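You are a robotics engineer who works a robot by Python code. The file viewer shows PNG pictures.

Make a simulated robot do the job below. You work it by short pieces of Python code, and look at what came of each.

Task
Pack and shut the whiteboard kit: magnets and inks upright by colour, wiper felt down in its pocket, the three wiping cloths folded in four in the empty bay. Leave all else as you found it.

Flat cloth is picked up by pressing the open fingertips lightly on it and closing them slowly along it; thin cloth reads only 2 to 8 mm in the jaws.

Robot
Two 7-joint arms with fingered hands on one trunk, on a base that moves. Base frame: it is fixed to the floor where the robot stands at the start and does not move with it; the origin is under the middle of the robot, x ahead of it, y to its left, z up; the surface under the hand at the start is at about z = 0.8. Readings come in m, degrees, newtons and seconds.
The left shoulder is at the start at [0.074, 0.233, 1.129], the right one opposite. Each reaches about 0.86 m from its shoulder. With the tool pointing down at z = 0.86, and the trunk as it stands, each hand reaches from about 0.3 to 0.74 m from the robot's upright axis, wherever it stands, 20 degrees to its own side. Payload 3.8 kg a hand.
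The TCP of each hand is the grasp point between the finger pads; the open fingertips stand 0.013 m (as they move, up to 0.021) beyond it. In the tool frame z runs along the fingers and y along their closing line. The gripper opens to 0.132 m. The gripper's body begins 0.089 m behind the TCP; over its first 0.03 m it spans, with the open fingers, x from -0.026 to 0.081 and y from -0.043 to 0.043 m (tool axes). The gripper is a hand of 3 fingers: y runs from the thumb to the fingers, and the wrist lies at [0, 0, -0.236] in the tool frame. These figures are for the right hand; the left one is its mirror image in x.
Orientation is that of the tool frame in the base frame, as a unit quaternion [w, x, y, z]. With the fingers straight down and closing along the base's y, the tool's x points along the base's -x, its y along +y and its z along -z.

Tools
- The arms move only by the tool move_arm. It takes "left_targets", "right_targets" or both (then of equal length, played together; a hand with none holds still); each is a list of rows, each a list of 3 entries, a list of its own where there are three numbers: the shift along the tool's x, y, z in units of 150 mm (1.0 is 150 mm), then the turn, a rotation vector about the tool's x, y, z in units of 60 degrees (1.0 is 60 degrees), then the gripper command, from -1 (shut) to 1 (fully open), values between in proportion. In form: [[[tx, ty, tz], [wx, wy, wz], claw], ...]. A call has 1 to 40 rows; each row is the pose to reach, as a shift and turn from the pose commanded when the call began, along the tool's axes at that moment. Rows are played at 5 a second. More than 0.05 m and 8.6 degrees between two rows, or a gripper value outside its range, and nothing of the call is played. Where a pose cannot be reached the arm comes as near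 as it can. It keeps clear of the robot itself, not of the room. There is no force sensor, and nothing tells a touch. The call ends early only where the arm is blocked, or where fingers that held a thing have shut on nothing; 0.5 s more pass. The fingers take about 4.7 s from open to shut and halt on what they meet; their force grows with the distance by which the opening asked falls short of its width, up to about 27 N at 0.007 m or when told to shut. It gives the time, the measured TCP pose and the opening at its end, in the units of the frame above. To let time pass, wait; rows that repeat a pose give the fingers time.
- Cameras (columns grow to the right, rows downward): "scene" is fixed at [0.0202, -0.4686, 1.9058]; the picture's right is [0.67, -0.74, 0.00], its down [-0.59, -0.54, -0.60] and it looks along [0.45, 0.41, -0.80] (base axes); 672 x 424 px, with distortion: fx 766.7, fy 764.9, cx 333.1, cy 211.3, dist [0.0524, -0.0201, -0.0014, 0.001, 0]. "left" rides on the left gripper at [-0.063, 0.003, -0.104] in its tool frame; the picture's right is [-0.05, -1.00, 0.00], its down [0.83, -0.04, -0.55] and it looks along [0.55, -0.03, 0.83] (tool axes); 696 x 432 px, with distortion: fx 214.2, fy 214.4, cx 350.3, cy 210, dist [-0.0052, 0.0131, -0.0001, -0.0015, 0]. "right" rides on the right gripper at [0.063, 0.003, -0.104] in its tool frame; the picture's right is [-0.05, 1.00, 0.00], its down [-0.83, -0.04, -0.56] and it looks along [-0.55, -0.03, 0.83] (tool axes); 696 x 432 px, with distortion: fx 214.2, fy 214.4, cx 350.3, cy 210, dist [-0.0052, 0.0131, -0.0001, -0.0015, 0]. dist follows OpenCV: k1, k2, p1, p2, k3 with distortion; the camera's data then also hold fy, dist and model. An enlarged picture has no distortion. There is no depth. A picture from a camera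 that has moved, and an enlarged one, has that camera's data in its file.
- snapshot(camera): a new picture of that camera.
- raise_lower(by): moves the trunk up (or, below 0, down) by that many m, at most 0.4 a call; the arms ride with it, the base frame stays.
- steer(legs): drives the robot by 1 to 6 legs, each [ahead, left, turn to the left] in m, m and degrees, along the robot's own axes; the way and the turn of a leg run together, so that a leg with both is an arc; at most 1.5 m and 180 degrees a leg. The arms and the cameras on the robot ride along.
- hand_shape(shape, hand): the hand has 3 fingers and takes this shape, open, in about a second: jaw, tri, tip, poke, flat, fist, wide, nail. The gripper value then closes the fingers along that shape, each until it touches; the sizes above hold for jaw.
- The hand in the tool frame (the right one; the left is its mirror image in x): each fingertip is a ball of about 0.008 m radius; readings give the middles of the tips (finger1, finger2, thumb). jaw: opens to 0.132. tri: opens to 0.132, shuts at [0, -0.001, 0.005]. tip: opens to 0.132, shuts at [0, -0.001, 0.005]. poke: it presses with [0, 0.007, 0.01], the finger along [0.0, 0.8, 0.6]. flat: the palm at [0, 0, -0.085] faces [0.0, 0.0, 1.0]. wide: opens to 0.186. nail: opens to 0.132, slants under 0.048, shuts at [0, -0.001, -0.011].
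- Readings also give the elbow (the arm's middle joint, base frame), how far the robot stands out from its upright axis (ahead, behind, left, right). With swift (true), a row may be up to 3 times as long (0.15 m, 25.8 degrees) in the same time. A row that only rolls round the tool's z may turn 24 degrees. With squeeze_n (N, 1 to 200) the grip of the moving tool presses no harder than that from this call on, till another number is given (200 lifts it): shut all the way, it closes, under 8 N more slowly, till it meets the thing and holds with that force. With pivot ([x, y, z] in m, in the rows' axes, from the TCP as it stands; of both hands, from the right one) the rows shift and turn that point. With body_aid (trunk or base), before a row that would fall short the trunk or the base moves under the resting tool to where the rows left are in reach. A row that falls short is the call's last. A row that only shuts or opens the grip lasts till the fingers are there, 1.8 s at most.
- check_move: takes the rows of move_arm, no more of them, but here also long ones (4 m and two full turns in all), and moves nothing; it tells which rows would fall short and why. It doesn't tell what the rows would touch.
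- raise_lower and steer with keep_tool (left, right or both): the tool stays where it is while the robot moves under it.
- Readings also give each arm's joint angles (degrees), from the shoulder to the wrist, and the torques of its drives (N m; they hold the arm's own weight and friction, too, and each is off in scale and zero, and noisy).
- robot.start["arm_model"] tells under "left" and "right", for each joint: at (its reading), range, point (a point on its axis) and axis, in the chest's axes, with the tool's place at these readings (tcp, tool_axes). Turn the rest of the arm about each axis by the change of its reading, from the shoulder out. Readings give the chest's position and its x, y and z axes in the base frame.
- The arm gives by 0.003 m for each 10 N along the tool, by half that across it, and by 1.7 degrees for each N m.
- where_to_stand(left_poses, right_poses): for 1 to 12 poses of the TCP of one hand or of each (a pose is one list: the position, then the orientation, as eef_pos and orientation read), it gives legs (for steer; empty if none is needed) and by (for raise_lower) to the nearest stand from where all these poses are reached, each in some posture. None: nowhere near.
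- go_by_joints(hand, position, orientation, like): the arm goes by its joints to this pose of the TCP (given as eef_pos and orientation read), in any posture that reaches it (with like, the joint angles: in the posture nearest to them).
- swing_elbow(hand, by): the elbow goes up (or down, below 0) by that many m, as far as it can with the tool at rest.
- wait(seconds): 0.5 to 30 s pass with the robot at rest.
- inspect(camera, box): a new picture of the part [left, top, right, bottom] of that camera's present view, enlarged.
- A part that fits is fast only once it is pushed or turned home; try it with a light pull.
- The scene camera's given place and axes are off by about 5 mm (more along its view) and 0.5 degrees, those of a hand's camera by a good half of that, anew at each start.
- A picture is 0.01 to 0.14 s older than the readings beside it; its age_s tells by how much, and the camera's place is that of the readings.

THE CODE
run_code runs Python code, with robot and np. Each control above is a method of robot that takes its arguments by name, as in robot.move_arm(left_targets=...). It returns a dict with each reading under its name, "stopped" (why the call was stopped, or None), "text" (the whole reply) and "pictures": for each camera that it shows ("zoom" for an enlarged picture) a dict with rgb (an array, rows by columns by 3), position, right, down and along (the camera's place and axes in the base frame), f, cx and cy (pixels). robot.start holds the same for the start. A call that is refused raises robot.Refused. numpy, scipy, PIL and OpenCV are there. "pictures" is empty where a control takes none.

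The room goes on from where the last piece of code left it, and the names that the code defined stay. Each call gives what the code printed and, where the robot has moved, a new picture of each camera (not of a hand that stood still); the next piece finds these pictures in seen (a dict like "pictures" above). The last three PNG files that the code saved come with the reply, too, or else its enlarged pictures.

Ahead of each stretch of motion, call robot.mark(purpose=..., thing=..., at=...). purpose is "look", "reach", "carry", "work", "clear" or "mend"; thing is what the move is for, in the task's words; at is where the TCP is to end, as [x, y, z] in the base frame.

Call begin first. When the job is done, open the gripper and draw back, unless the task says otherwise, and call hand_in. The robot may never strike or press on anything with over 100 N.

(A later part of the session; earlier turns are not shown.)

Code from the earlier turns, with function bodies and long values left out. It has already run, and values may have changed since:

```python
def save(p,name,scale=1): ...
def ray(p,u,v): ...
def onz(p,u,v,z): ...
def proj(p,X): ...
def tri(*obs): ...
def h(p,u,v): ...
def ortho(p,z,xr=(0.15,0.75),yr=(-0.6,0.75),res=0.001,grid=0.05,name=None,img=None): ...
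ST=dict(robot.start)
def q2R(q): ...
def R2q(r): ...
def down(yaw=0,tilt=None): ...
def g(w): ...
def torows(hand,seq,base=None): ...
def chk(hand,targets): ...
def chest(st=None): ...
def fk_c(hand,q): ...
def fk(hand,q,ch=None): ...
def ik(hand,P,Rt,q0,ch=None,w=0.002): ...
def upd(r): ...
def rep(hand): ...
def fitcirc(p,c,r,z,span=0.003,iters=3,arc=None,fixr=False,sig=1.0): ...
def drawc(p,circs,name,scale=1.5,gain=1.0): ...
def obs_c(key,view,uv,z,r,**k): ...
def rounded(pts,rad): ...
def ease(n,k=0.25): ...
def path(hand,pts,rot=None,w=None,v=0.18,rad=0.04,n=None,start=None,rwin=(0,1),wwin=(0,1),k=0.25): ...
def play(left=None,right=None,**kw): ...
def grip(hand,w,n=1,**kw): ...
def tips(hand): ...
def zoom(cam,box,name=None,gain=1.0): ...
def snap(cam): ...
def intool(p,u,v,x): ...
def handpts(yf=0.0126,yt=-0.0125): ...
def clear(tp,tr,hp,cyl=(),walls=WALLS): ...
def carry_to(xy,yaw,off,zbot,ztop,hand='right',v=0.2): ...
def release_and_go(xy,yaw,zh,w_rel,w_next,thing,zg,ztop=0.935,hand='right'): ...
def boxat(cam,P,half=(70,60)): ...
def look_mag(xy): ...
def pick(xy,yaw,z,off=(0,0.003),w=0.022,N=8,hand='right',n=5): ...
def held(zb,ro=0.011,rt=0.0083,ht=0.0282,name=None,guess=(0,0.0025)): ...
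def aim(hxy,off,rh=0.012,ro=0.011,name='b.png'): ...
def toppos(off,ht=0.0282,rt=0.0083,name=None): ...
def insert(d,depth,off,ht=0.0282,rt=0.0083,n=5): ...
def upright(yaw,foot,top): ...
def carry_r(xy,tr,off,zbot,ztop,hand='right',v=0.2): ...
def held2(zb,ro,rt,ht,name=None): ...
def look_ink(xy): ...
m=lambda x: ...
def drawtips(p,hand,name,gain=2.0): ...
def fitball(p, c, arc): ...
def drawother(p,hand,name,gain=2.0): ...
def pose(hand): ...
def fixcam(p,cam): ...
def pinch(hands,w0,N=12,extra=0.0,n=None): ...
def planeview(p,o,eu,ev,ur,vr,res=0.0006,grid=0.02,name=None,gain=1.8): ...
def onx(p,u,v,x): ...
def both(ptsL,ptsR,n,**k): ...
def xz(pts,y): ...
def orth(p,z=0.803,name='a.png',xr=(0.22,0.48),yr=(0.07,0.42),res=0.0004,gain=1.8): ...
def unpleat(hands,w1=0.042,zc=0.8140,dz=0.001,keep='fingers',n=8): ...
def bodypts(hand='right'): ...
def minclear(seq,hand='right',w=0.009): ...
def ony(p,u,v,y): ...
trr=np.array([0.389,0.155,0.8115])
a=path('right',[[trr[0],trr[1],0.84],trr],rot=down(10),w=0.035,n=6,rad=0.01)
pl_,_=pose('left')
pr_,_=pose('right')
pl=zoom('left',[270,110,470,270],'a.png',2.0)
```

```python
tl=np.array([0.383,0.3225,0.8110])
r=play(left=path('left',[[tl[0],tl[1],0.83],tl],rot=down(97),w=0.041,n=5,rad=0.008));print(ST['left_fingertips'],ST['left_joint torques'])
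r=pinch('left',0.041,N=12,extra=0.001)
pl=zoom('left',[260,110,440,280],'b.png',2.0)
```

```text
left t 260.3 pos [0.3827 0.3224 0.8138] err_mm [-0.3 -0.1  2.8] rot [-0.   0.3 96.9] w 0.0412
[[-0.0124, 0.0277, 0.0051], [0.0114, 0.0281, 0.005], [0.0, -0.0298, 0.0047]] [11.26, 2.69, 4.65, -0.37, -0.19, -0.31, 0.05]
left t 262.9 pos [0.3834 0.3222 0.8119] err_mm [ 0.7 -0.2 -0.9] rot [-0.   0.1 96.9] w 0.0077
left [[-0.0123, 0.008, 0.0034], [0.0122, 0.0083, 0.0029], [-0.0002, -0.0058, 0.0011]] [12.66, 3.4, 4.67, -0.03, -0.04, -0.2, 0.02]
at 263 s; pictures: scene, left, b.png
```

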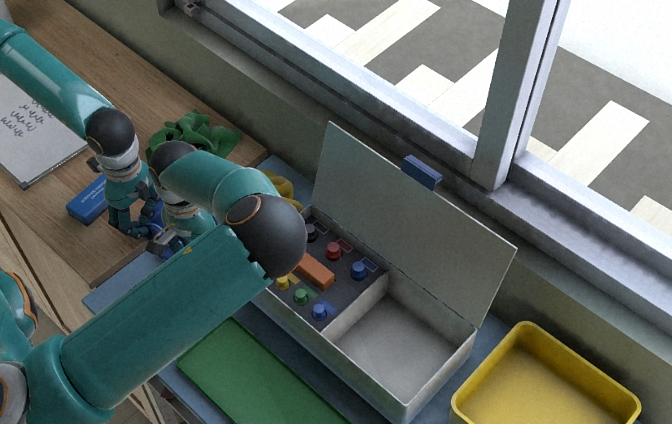

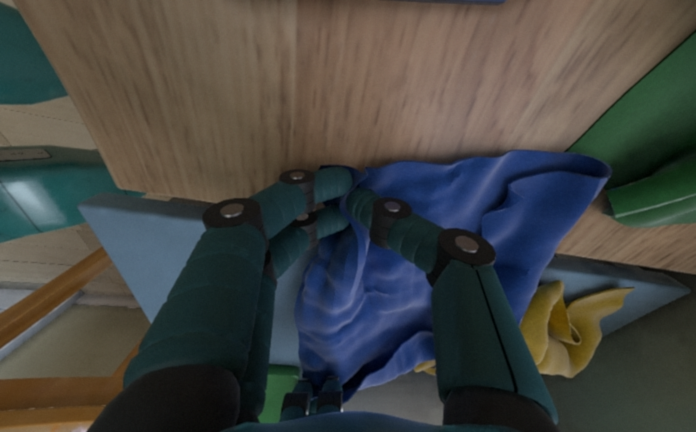

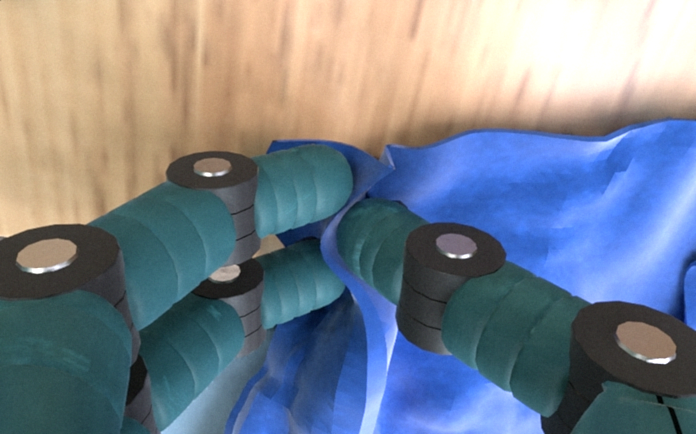

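```python
pl_,_=pose('left');pr_,_=pose('right')
b=path('left',[pl_+[0.01,0.003,0.06],[0.44,0.338,1.045]],rot=down(90),n=12,rad=0.05)
a=path('right',[pr_+[0.01,0.0,0.05],[0.44,0.166,1.075]],rot=down(30),n=12,rad=0.05)
r=play(left=b,right=a)
pr=zoom('right',[250,50,696,350],'a.png',1.8);pl=zoom('left',[270,80,450,370],'b.png',1.8);ps=zoom('scene',[80,90,320,320],'c.png',1.8)
```

```text
left t 266.1 pos [0.4395 0.3378 1.0433] err_mm [-0.5 -0.2 -1.7] rot [-0.1  0.  90. ] w 0.0041
right t 266.1 pos [0.4401 0.166  1.075 ] err_mm [0.1 0.  0. ] rot [ 0.3 -0.1 30. ] w 0.0038
at 267 s; pictures: scene, right, left, a.png, b.png, c.png
```

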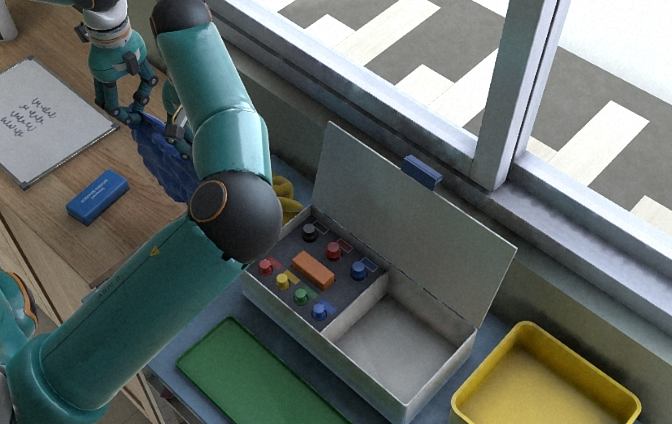

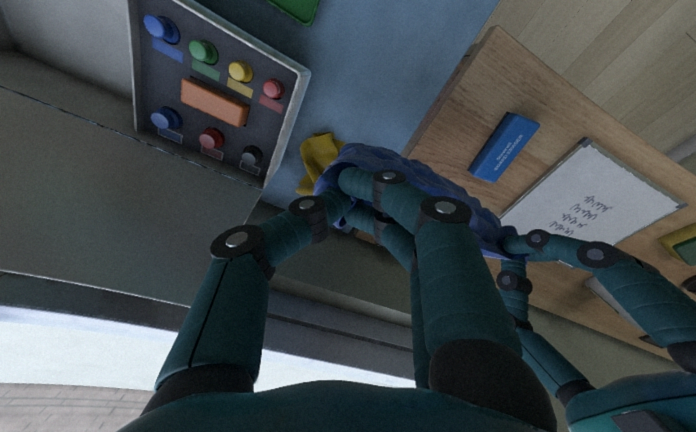

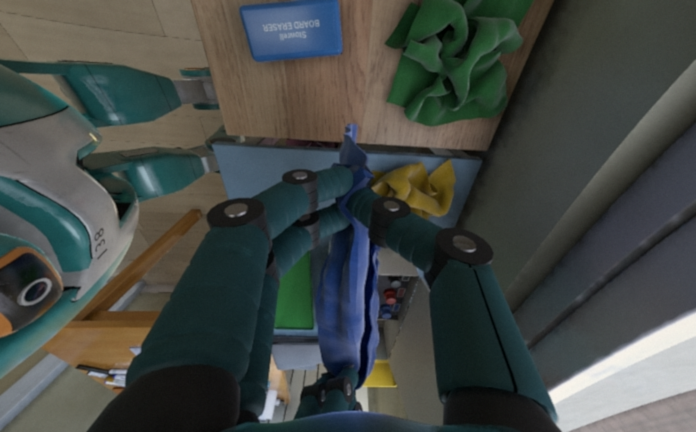

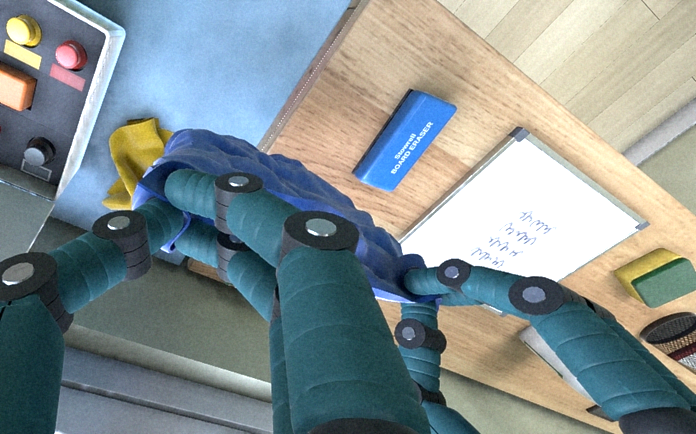

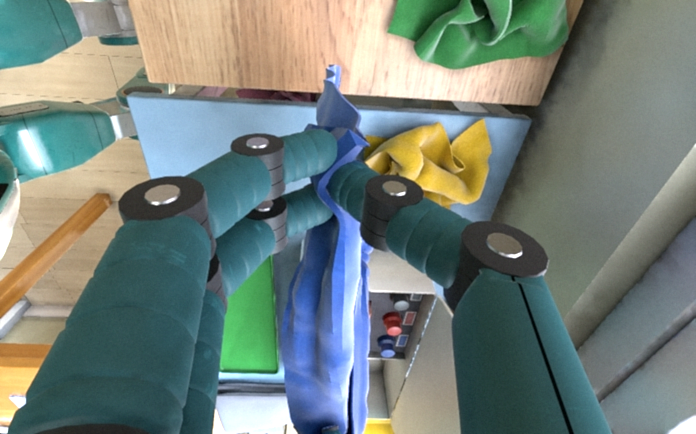

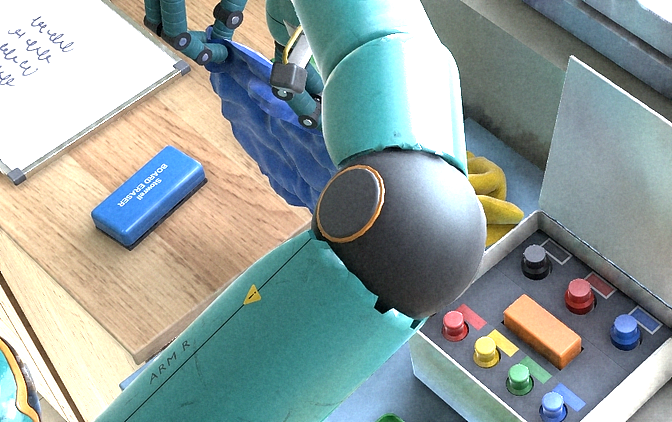

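```python
WL=[[0.475,0.338,1.02],[0.285,0.338,0.835]]
WR=[[0.478,0.164,1.048],[0.262,0.160,0.838]]
b=path('left',WL,n=17,rad=0.02,k=0.15);a=path('right',WR,n=17,rad=0.02,k=0.15,rot=down(32))
print(robot.check_move(right_targets=torows('right',a),left_targets=torows('left',b))['text'][:300])
r=play(left=b,right=a)
pr=zoom('right',[200,100,696,350],'a.png',1.8);pl=zoom('left',[270,100,620,370],'b.png',1.8);ps=zoom('scene',[70,190,280,370],'c.png',1.8)
```

```text
every row is in reach
left fingertips at the last pose, as now bent (base frame): [[0.272, 0.351, 0.83], [0.272, 0.327, 0.83], [0.285, 0.339, 0.832]]
right fingertips at the last pose, as now bent (base frame): [[0.249, 0.158, 0.835], [0.269, 0.171, 0.834], [0.264, 0.155, 0.837]]
left t 272.7 pos [0.2854 0.3383 0.8351] err_mm [0.4 0.3 0.1] rot [-0.3  0.1 90. ] w 0.0041
right t 272.7 pos [0.2614 0.1588 0.8385] err_mm [-0.6 -1.2  0.5] rot [-0.1  0.2 32. ] w 0.0037
at 273 s; pictures: scene, right, left, a.png, b.png, c.png
```

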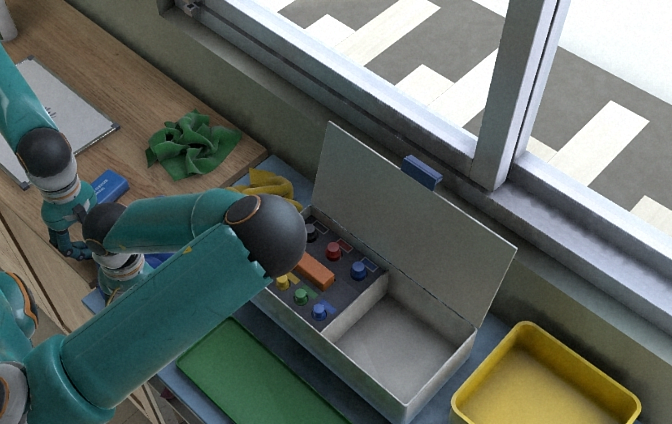

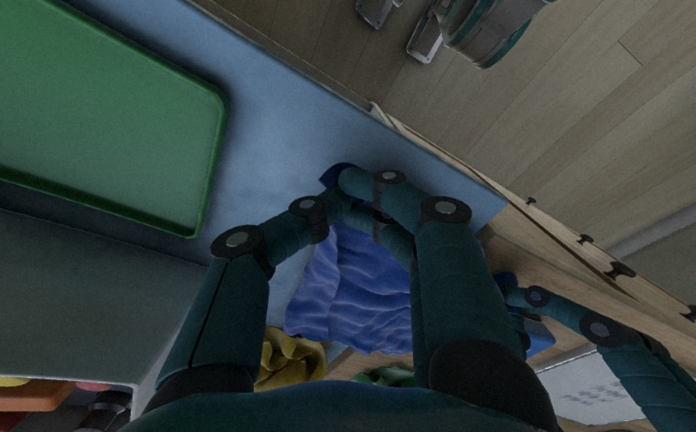

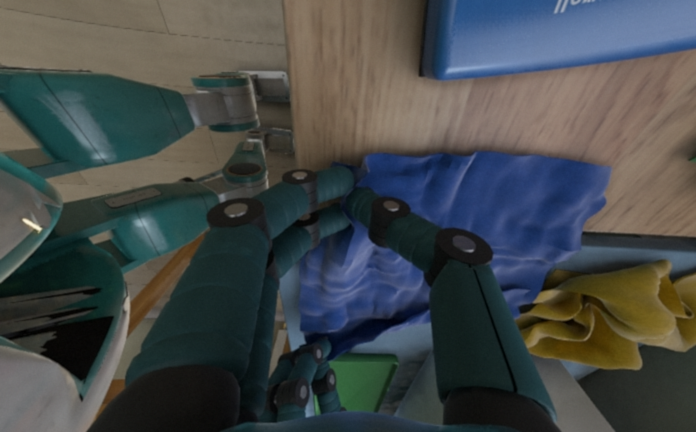

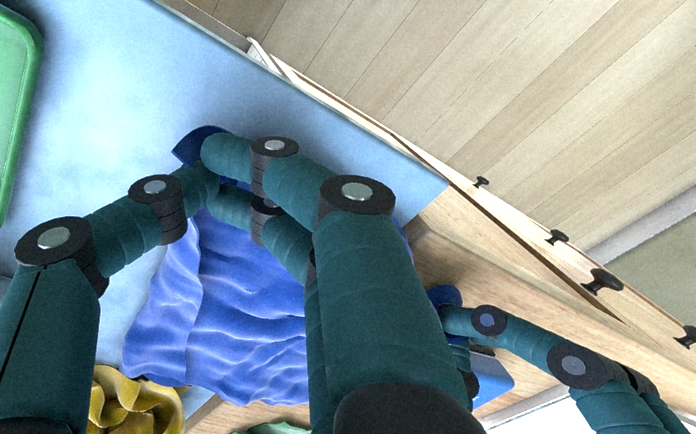

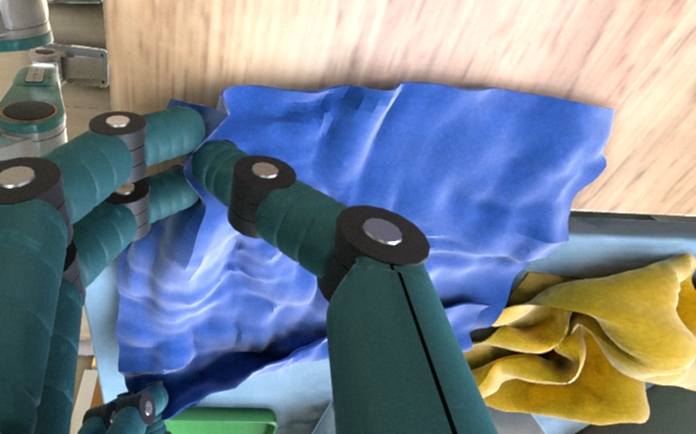

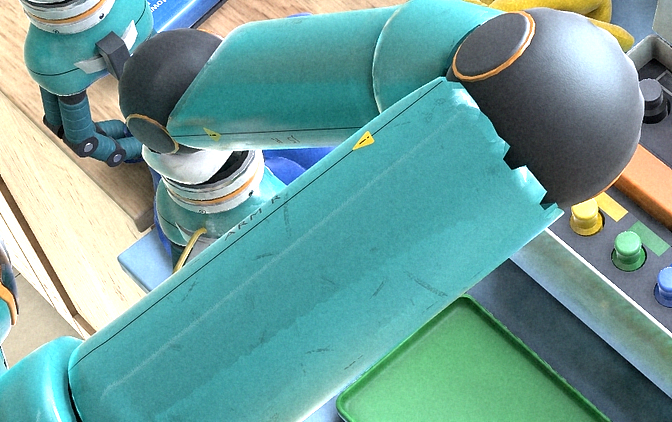

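```python
a=path('right',[[0.268,0.150,0.885],[0.268,0.122,0.865],[0.262,0.120,0.828]],n=10,rad=0.02)
b=path('left',[[0.280,0.335,0.822]],n=10)
r=play(left=b,right=a)
pr=zoom('right',[200,130,600,380],'a.png',1.8);pl=zoom('left',[270,100,620,380],'b.png',1.8)
print(ST['left_fingertips'],ST['right_fingertips'])
```

```text
left t 275.1 pos [0.2795 0.3346 0.8224] err_mm [-0.5 -0.4  0.4] rot [-0.3  0.1 90. ] w 0.0041
right t 275.1 pos [0.2628 0.1204 0.8277] err_mm [ 0.8  0.4 -0.3] rot [-0.2 -0.1 32. ] w 0.0037
[[-0.0124, 0.0067, 0.004], [0.0124, 0.0067, 0.0039], [0.0001, -0.0062, 0.0012]] [[0.0116, 0.0061, 0.0023], [-0.0121, 0.0059, 0.0041], [-0.0002, -0.0036, 0.0012]]
at 275 s; pictures: scene, right, left, a.png, b.png
```

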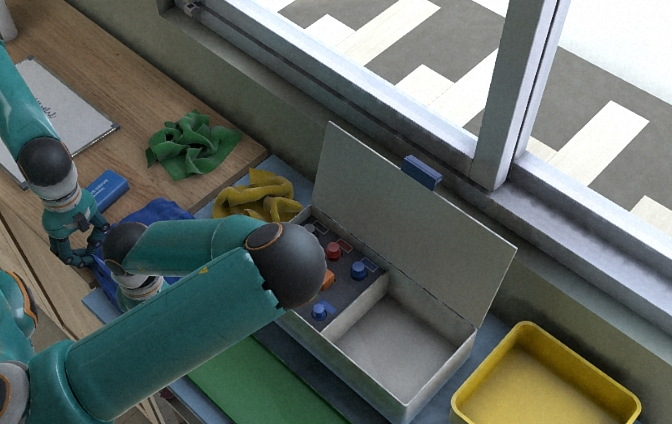

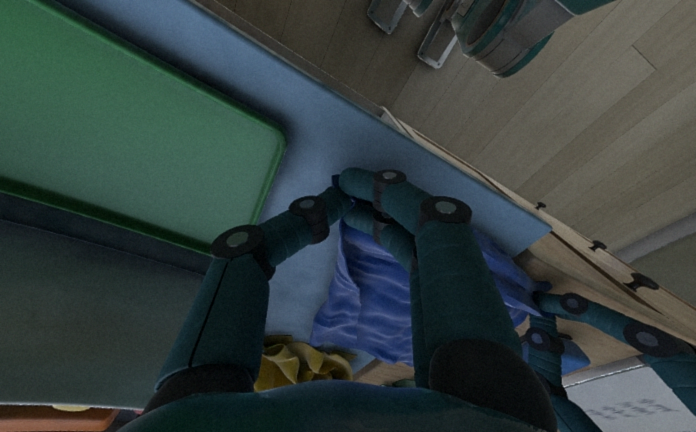

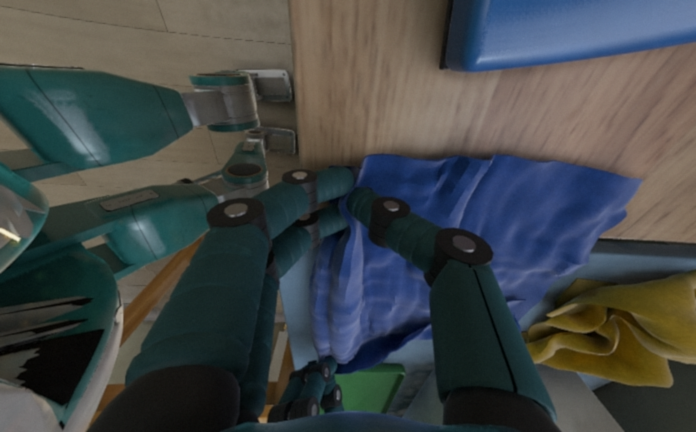

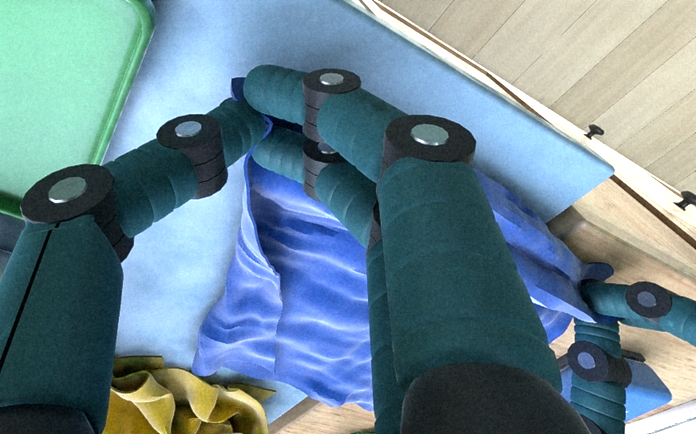

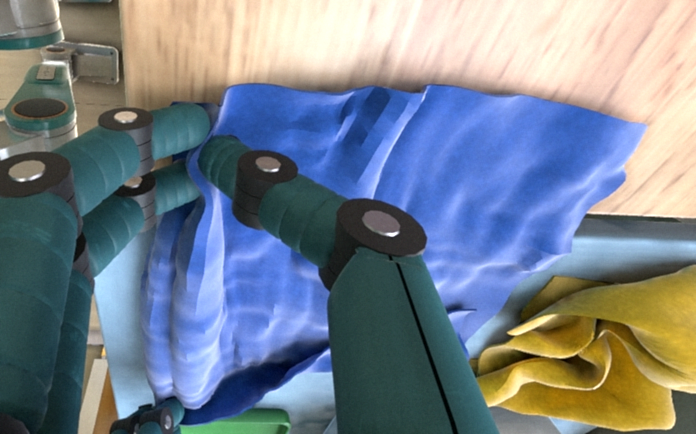

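```python
b=path('left',[[0.33,0.340,0.93],[0.46,0.342,1.05]],n=13,rad=0.06)
a=path('right',[[0.32,0.127,0.95],[0.46,0.130,1.078]],n=13,rad=0.06,rot=down(25))
r=play(left=b,right=a)
pr=zoom('right',[250,50,696,350],'a.png',1.8);pl=zoom('left',[270,80,450,390],'b.png',1.8)
print(ST['left_fingertips'],ST['right_fingertips'])
```

```text
left t 278.3 pos [0.4602 0.3421 1.0495] err_mm [ 0.2  0.1 -0.5] rot [-0.1  0.  90. ] w 0.0041
right t 278.3 pos [0.4605 0.1302 1.0771] err_mm [ 0.5  0.2 -0.9] rot [ 0.1  0.1 25. ] w 0.0037
[[-0.0124, 0.0067, 0.004], [0.0124, 0.0067, 0.0039], [0.0001, -0.0062, 0.0012]] [[0.0116, 0.0061, 0.0023], [-0.0121, 0.0059, 0.0041], [-0.0002, -0.0036, 0.0012]]
at 279 s; pictures: scene, right, left, a.png, b.png
```

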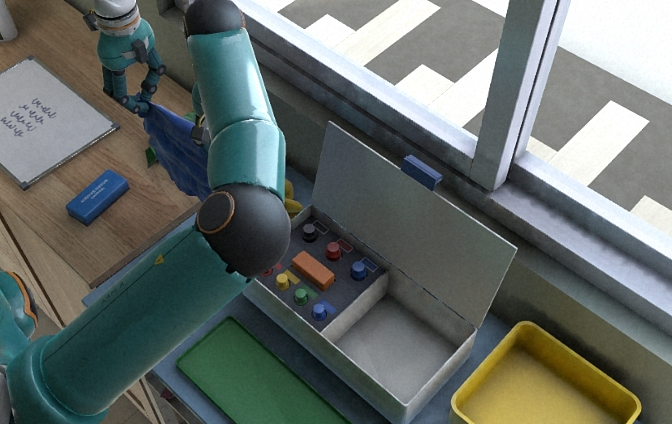

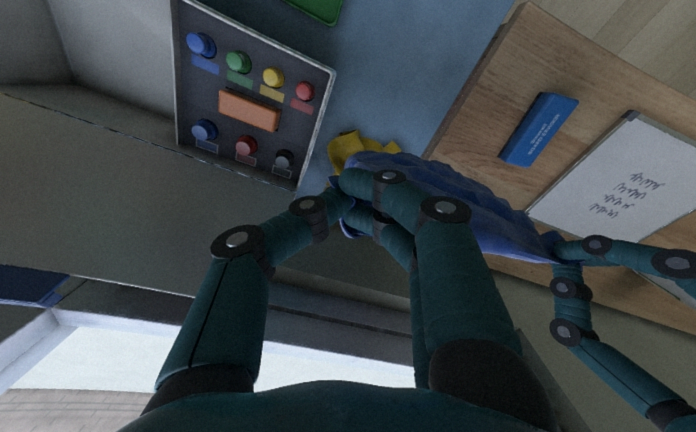

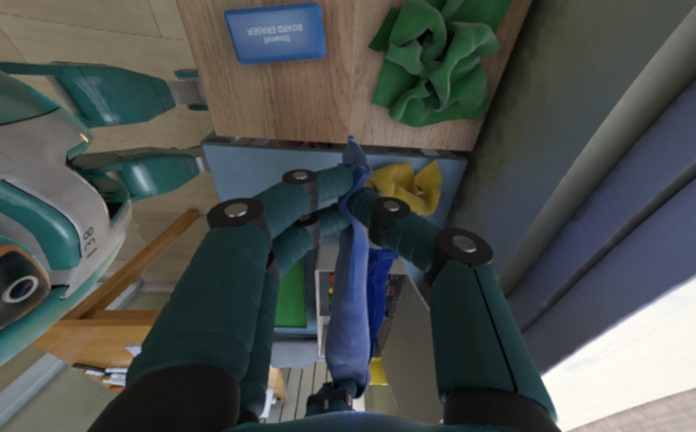

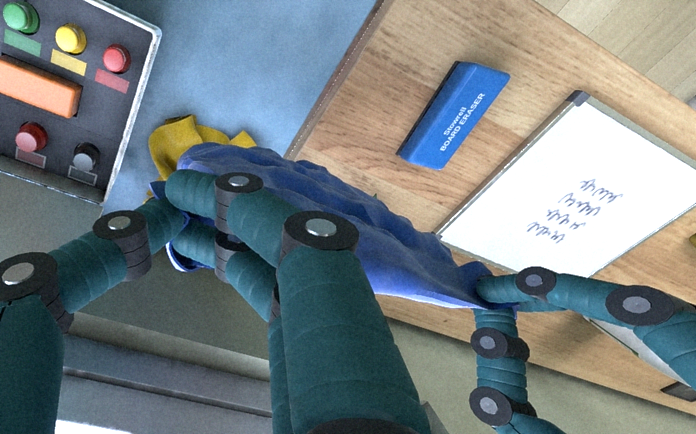

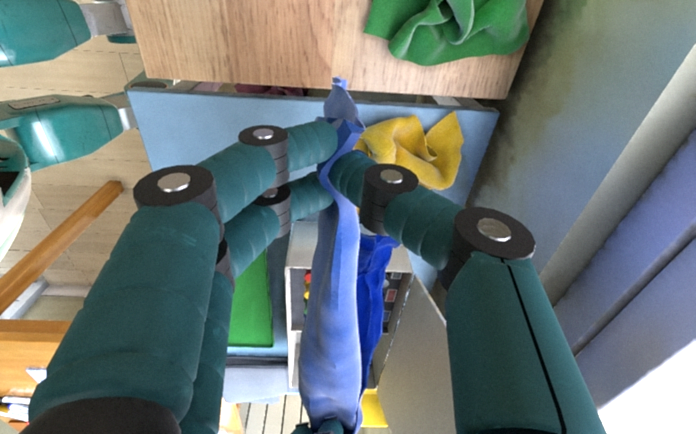

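```python
rep('right')
WL=[[0.475,0.342,1.02],[0.283,0.342,0.830]]
WR=[[0.478,0.130,1.048],[0.262,0.130,0.834]]
b=path('left',[[0.472,0.342,1.04]],n=5,k=0.2);a=path('right',[[0.474,0.130,1.068]],rot=down(-5),n=5,k=0.15)
b+=path('left',WL,n=17,rad=0.02,k=0.12,start=b[-1]);a+=path('right',WR,n=17,rad=0.02,k=0.12,rot=down(30),start=a[-1],rwin=(0.3,1))
tx=robot.check_move(right_targets=torows('right',a),left_targets=torows('left',b))['text'];print(tx[:200])
if tx.startswith('every'):
    r=play(left=b,right=a)
    pr=zoom('right',[200,130,600,380],'a.png',1.8);pl=zoom('left',[270,100,640,380],'b.png',1.8)
```

```text
right t 278.3 pos [0.4605 0.1302 1.0771] rot [ 0.1  0.1 25. ] w 0.0037 q [141.0, 53.4, -97.0, 85.8, -57.8, 89.0, 122.8]
every row is in reach
left fingertips at the last pose, as now bent (base frame): [[0.27, 0.355, 0.825], [0.27, 0.331, 0.825], [0.283, 0.343, 0.827]]
right fingertips at the last pose, as now bent (ba
left t 284.8 pos [0.2826 0.3416 0.8301] err_mm [-0.4 -0.4  0.1] rot [-0.3  0.1 90. ] w 0.004
right t 284.8 pos [0.2622 0.1291 0.8341] err_mm [ 0.2 -0.9  0.1] rot [-0.2 -0.1 29.5] w 0.0036
at 285 s; pictures: scene, right, left, a.png, b.png
```

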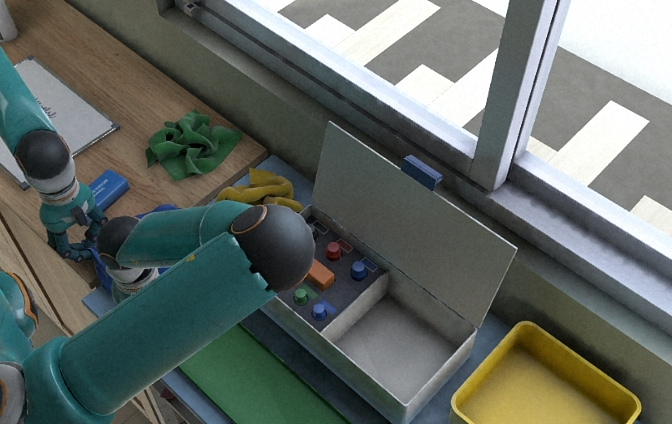

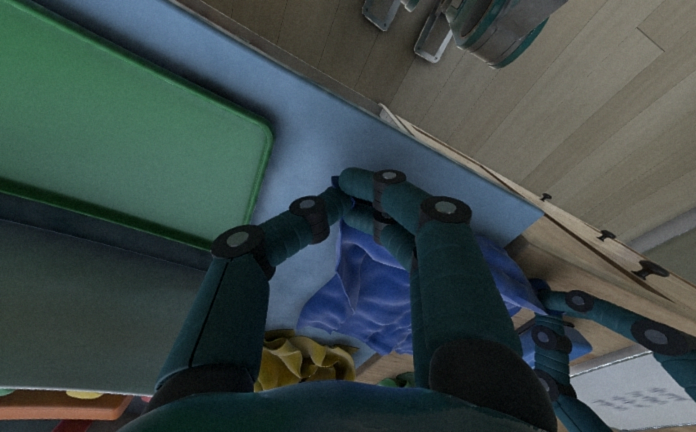

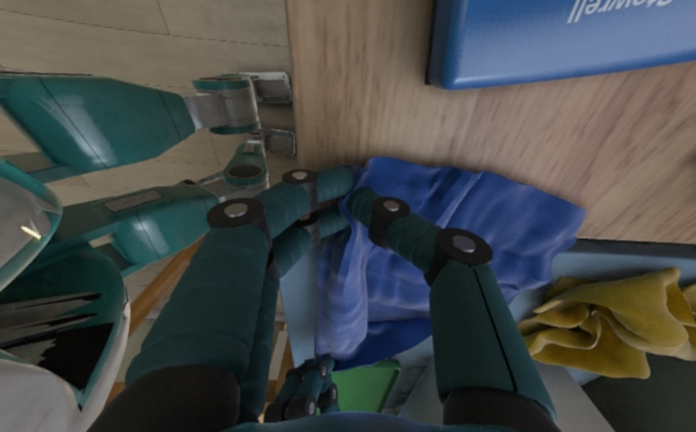

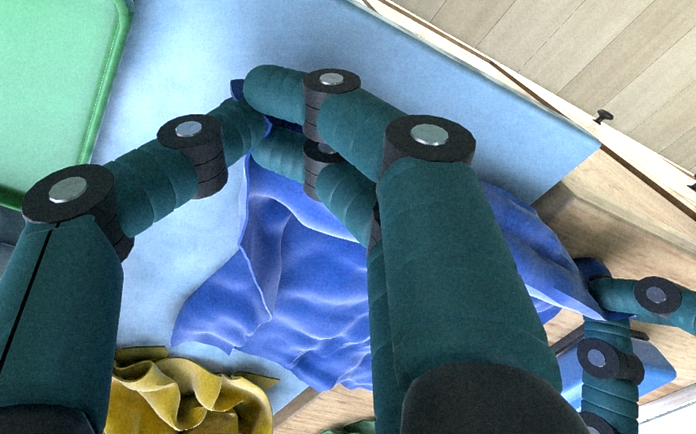

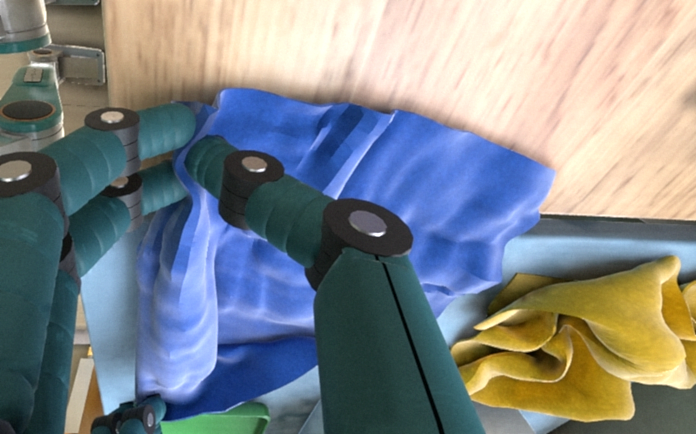

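```python
rep('left');rep('right')
p=snap('scene'); save(p['rgb'],'s.png') if False else None
z=zoom('scene',[150,100,420,330],'z1.png')
```

```text
left t 284.8 pos [0.2826 0.3416 0.8301] rot [-0.3  0.1 90. ] w 0.004 q [107.4, 61.7, -91.3, 137.7, -97.7, 73.4, 100.2]
right t 284.8 pos [0.2622 0.1291 0.8341] rot [-0.2 -0.1 29.5] w 0.0036 q [130.1, 50.7, -112.6, 137.1, -93.3, 55.6, 169.3]
at 285 s; pictures: z1.png
```

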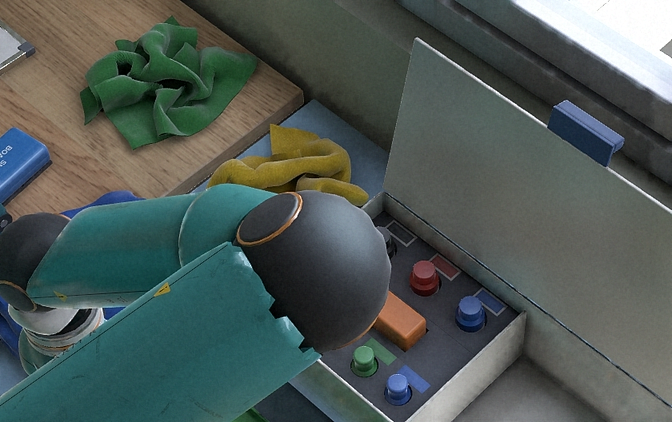

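```python
pl=snap('left');pr=snap('right')
save(np.clip(pl['rgb']*1.6,0,255).astype(np.uint8),'l.png');save(np.clip(pr['rgb']*1.6,0,255).astype(np.uint8),'r.png')
orth(pl,name='a.png',xr=(0.2,0.52),yr=(0.05,0.42),res=0.0005)
print(tips('left'),tips('right'))
```

```text
[[0.2759 0.354  0.826 ]
 [0.2759 0.3292 0.8262]
 [0.2888 0.3415 0.8289]] [[0.2491 0.1287 0.8318]
 [0.2698 0.1402 0.83  ]
 [0.2642 0.1261 0.8329]]
at 285 s; pictures: l.png, r.png, a.png
```

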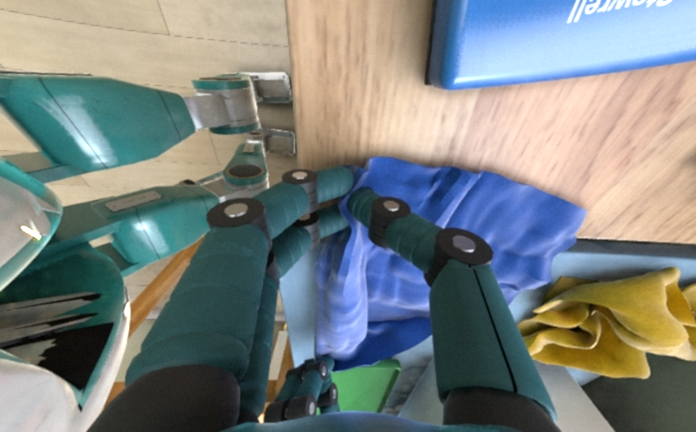

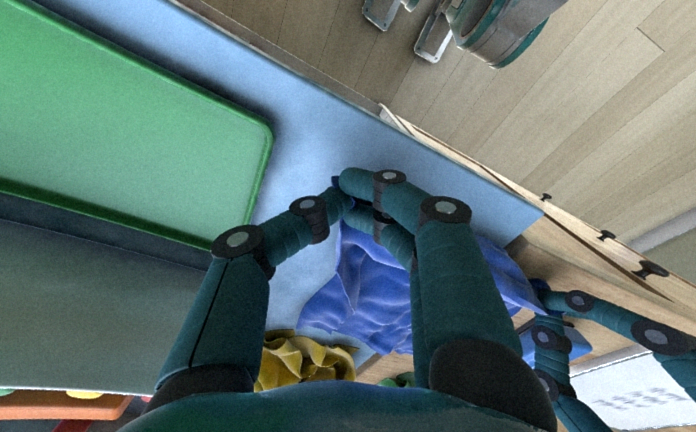

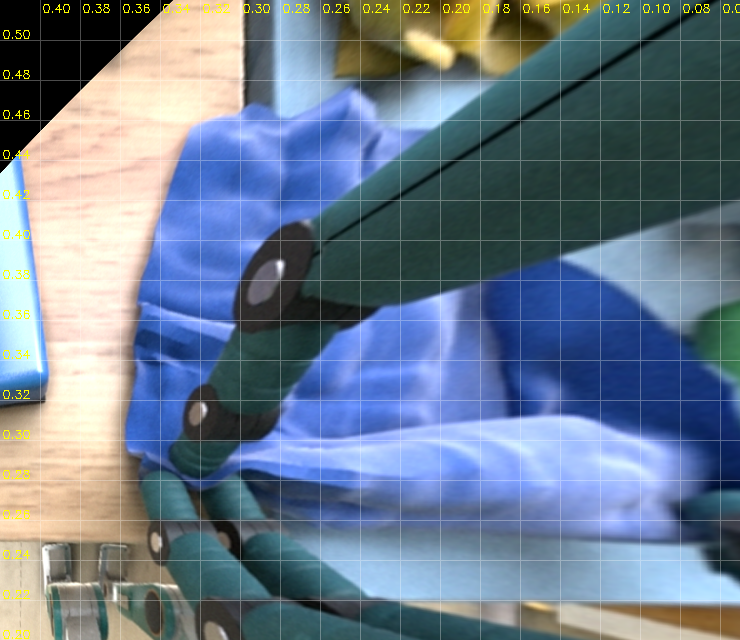

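```python
zl=zoom('left',[300,140,600,390],'z1.png',1.5)
zr=zoom('right',[270,160,570,380],'z2.png',1.9)
orth(pr,name='a.png',xr=(0.2,0.52),yr=(0.05,0.42),res=0.0005,gain=2.0)
```

```text
at 285 s; pictures: z1.png, z2.png, a.png
```

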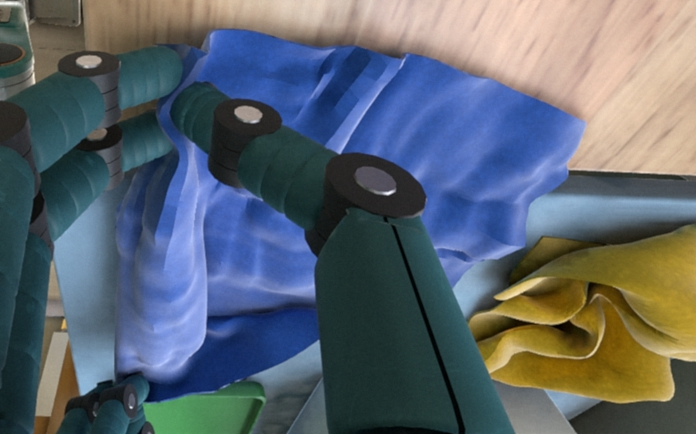

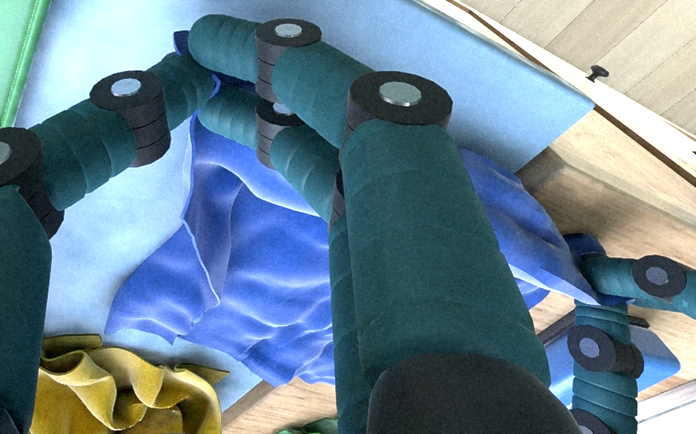

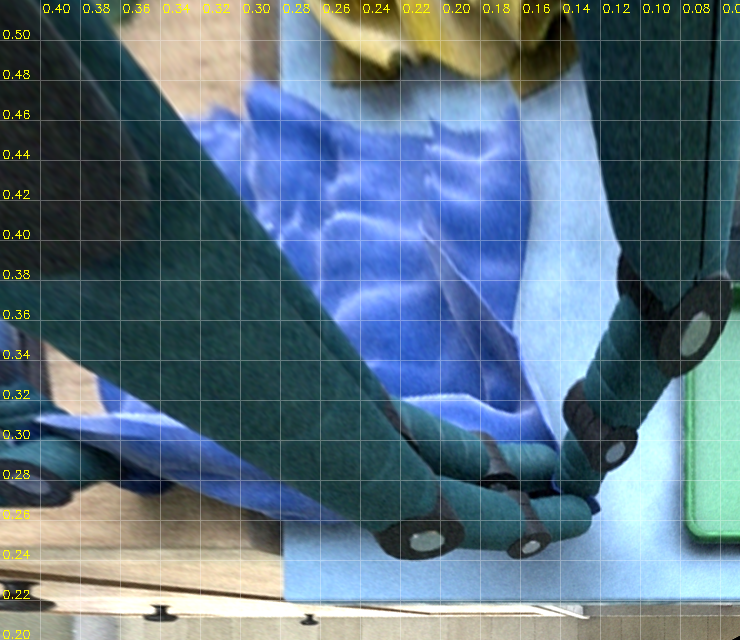

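```python
robot.mark(purpose='mend',thing='blue wiping cloth',at=[0.272,0.135,0.86])
sL=path('left',[(0.288,0.338,0.826)],n=4)
sR=path('right',[(0.256,0.124,0.8175)],n=4)
play(left=sL,right=sR)
p0,r0=pose('right')
s=[(p0,r0,g(0.025)),(p0+[0,0,0.004],r0,g(0.04))]
s+=path('right',[p0+[0,0,0.04],(0.272,0.135,0.875)],rot=down(90),w=0.04,start=(p0+[0,0,0.004],r0,g(0.04)),rwin=(0.25,1),rad=0.02)
play(right=s)
pr=snap('right');orth(pr,name='a.png',xr=(0.2,0.52),yr=(0.05,0.42),res=0.0005,gain=2.0)
```

```text
left t 286.2 pos [0.288  0.3371 0.8258] err_mm [ 0.  -0.9 -0.2] rot [-0.3  0.1 90. ] w 0.004
right t 286.2 pos [0.2557 0.1249 0.8181] err_mm [-0.3  0.9  0.6] rot [-0.1 -0.1 29.8] w 0.0036
right t 290.6 pos [0.272  0.1346 0.8745] err_mm [ 0.  -0.4 -0.5] rot [-0.1  0.3 90.2] w 0.0387
at 291 s; pictures: scene, right, left, a.png
```

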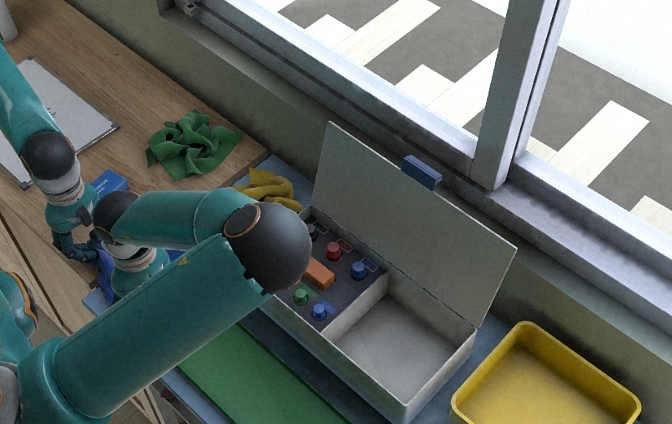

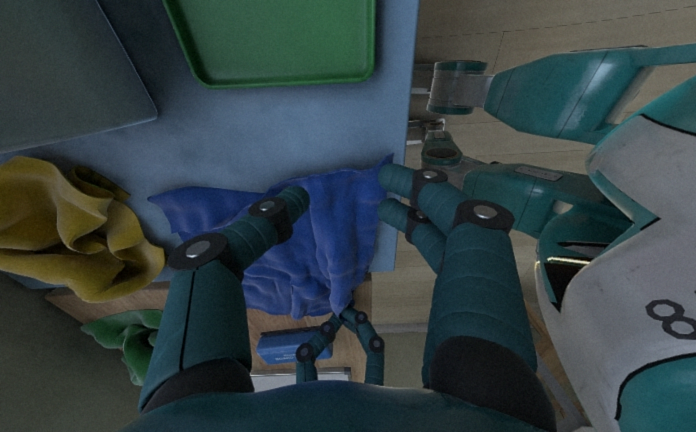

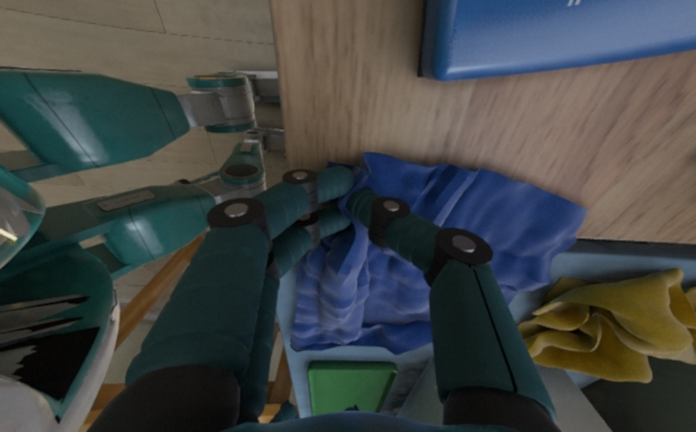

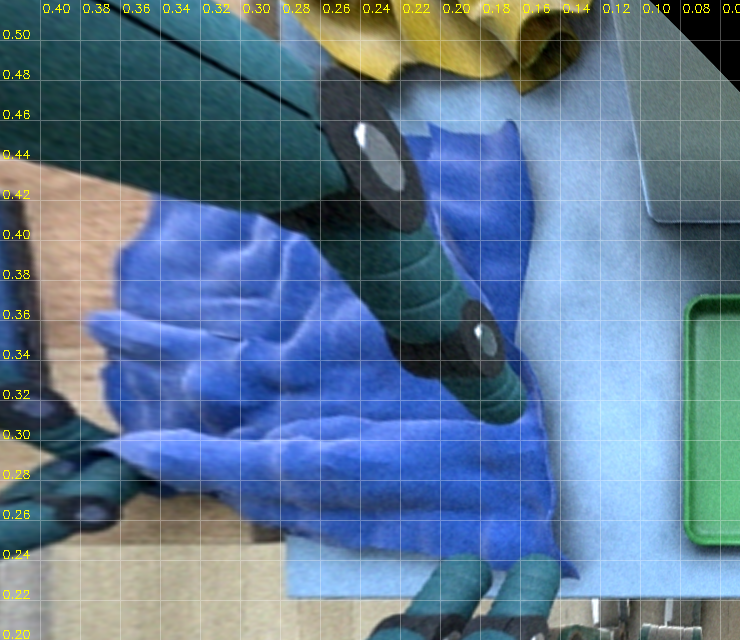

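```python
zr=zoom('right',[270,130,430,260],'z2.png',2.0)
zl=zoom('left',[270,260,450,380],'z1.png',2.0)
orth(zr,name='a.png',xr=(0.21,0.37),yr=(0.09,0.25),res=0.00025,gain=2.0)
```

```text
at 291 s; pictures: z2.png, z1.png, a.png
```

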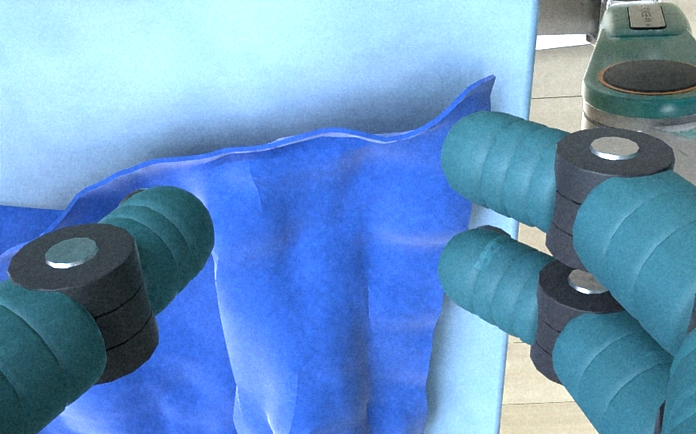

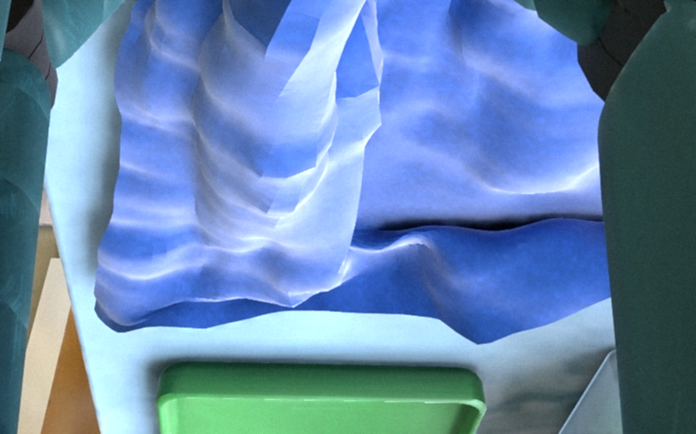

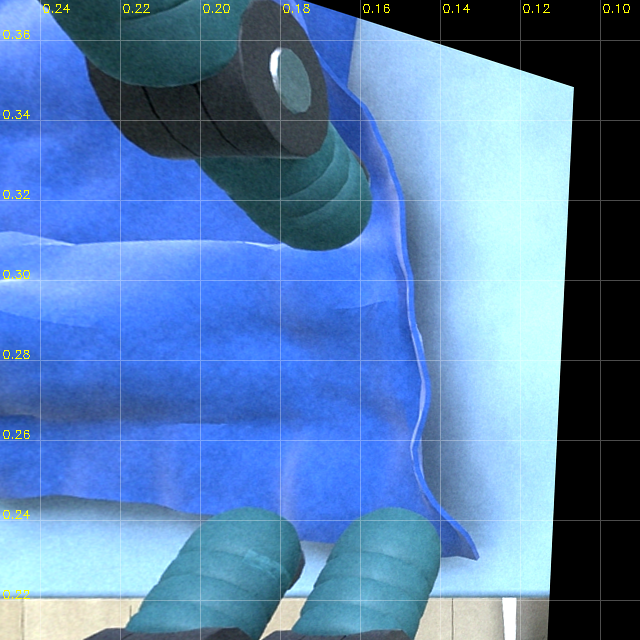

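```python
robot.mark(purpose='reach',thing='blue wiping cloth',at=[0.274,0.157,0.811])
play(right=path('right',[(0.274,0.160,0.84),(0.274,0.157,0.8115)],w=0.039,v=0.12,rad=0.02))
print(ST['right_fingertips'],ST['right_joint torques'])
pinch('right',0.039,N=12,extra=0.001)
t=tips('right');print(np.linalg.norm(t[2]-t[:2].mean(0)))
zr=zoom('right',[250,130,450,280],'z2.png',2.0)
```

```text
right t 291.9 pos [0.2735 0.1573 0.8148] err_mm [-0.5  0.3  3.3] rot [-0.1  0.1 90.2] w 0.0394
[[0.0125, 0.0269, 0.0042], [-0.0121, 0.027, 0.0049], [0.0002, -0.0283, 0.0032]] [10.79, 2.4, 2.25, 0.67, 0.17, -0.3, -0.08]
right t 294.4 pos [0.2735 0.1568 0.8128] err_mm [ 0.  -0.5 -1. ] rot [-0.1  0.4 90.2] w 0.0101
right [[0.0117, 0.0077, 0.0027], [-0.0124, 0.0092, 0.0029], [0.0, -0.0071, 0.0008]] [12.53, 2.75, 3.2, -0.23, -0.07, -0.21, -0.05]
0.015681996046422134
at 294 s; pictures: scene, right, z2.png
```

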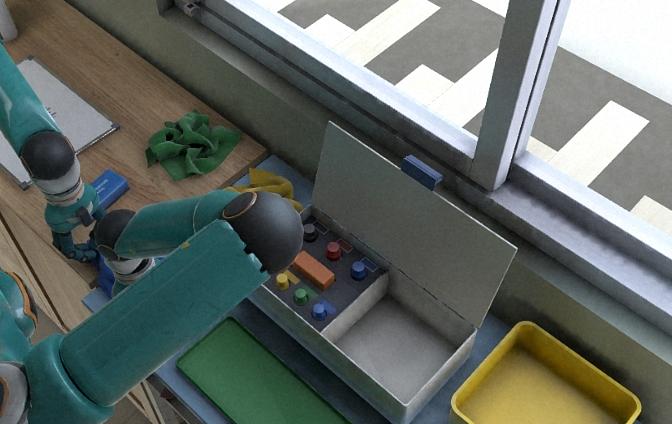

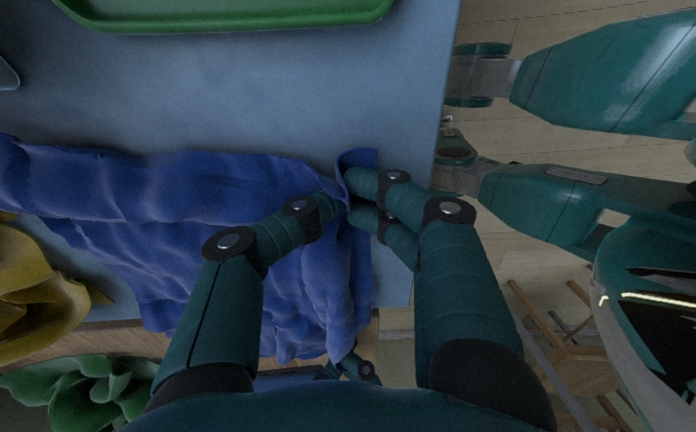

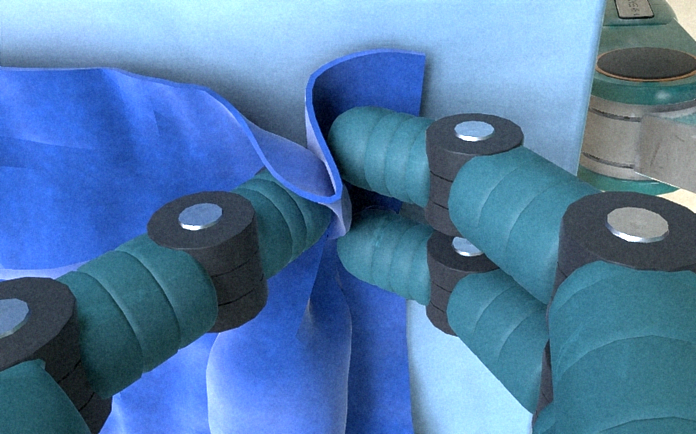

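```python
robot.mark(purpose='work',thing='blue wiping cloth',at=[0.44,0.152,1.03])
both([(0.30,0.345,0.90),(0.38,0.35,1.02),(0.44,0.35,1.03)],[(0.29,0.153,0.89),(0.38,0.152,1.02),(0.44,0.152,1.03)],n=12)
for hd in('left','right'):
    t=tips(hd);print(hd,np.linalg.norm(t[2]-t[:2].mean(0)))
pl=snap('left');pr=snap('right')
save(np.clip(pl['rgb']*1.6,0,255).astype(np.uint8),'l.png');save(np.clip(pr['rgb']*1.9,0,255).astype(np.uint8),'r.png')
```

```text
left t 297.3 pos [0.4403 0.3489 1.0296] err_mm [ 0.3 -1.1 -0.4] rot [-0.1 -0.1 90. ] w 0.004
right t 297.3 pos [0.4404 0.1512 1.0277] err_mm [ 0.4 -0.8 -2.3] rot [ 0.1  0.3 90.2] w 0.005
left 0.013190242605805232
right 0.01653080457812015
at 298 s; pictures: scene, right, left, l.png, r.png
```

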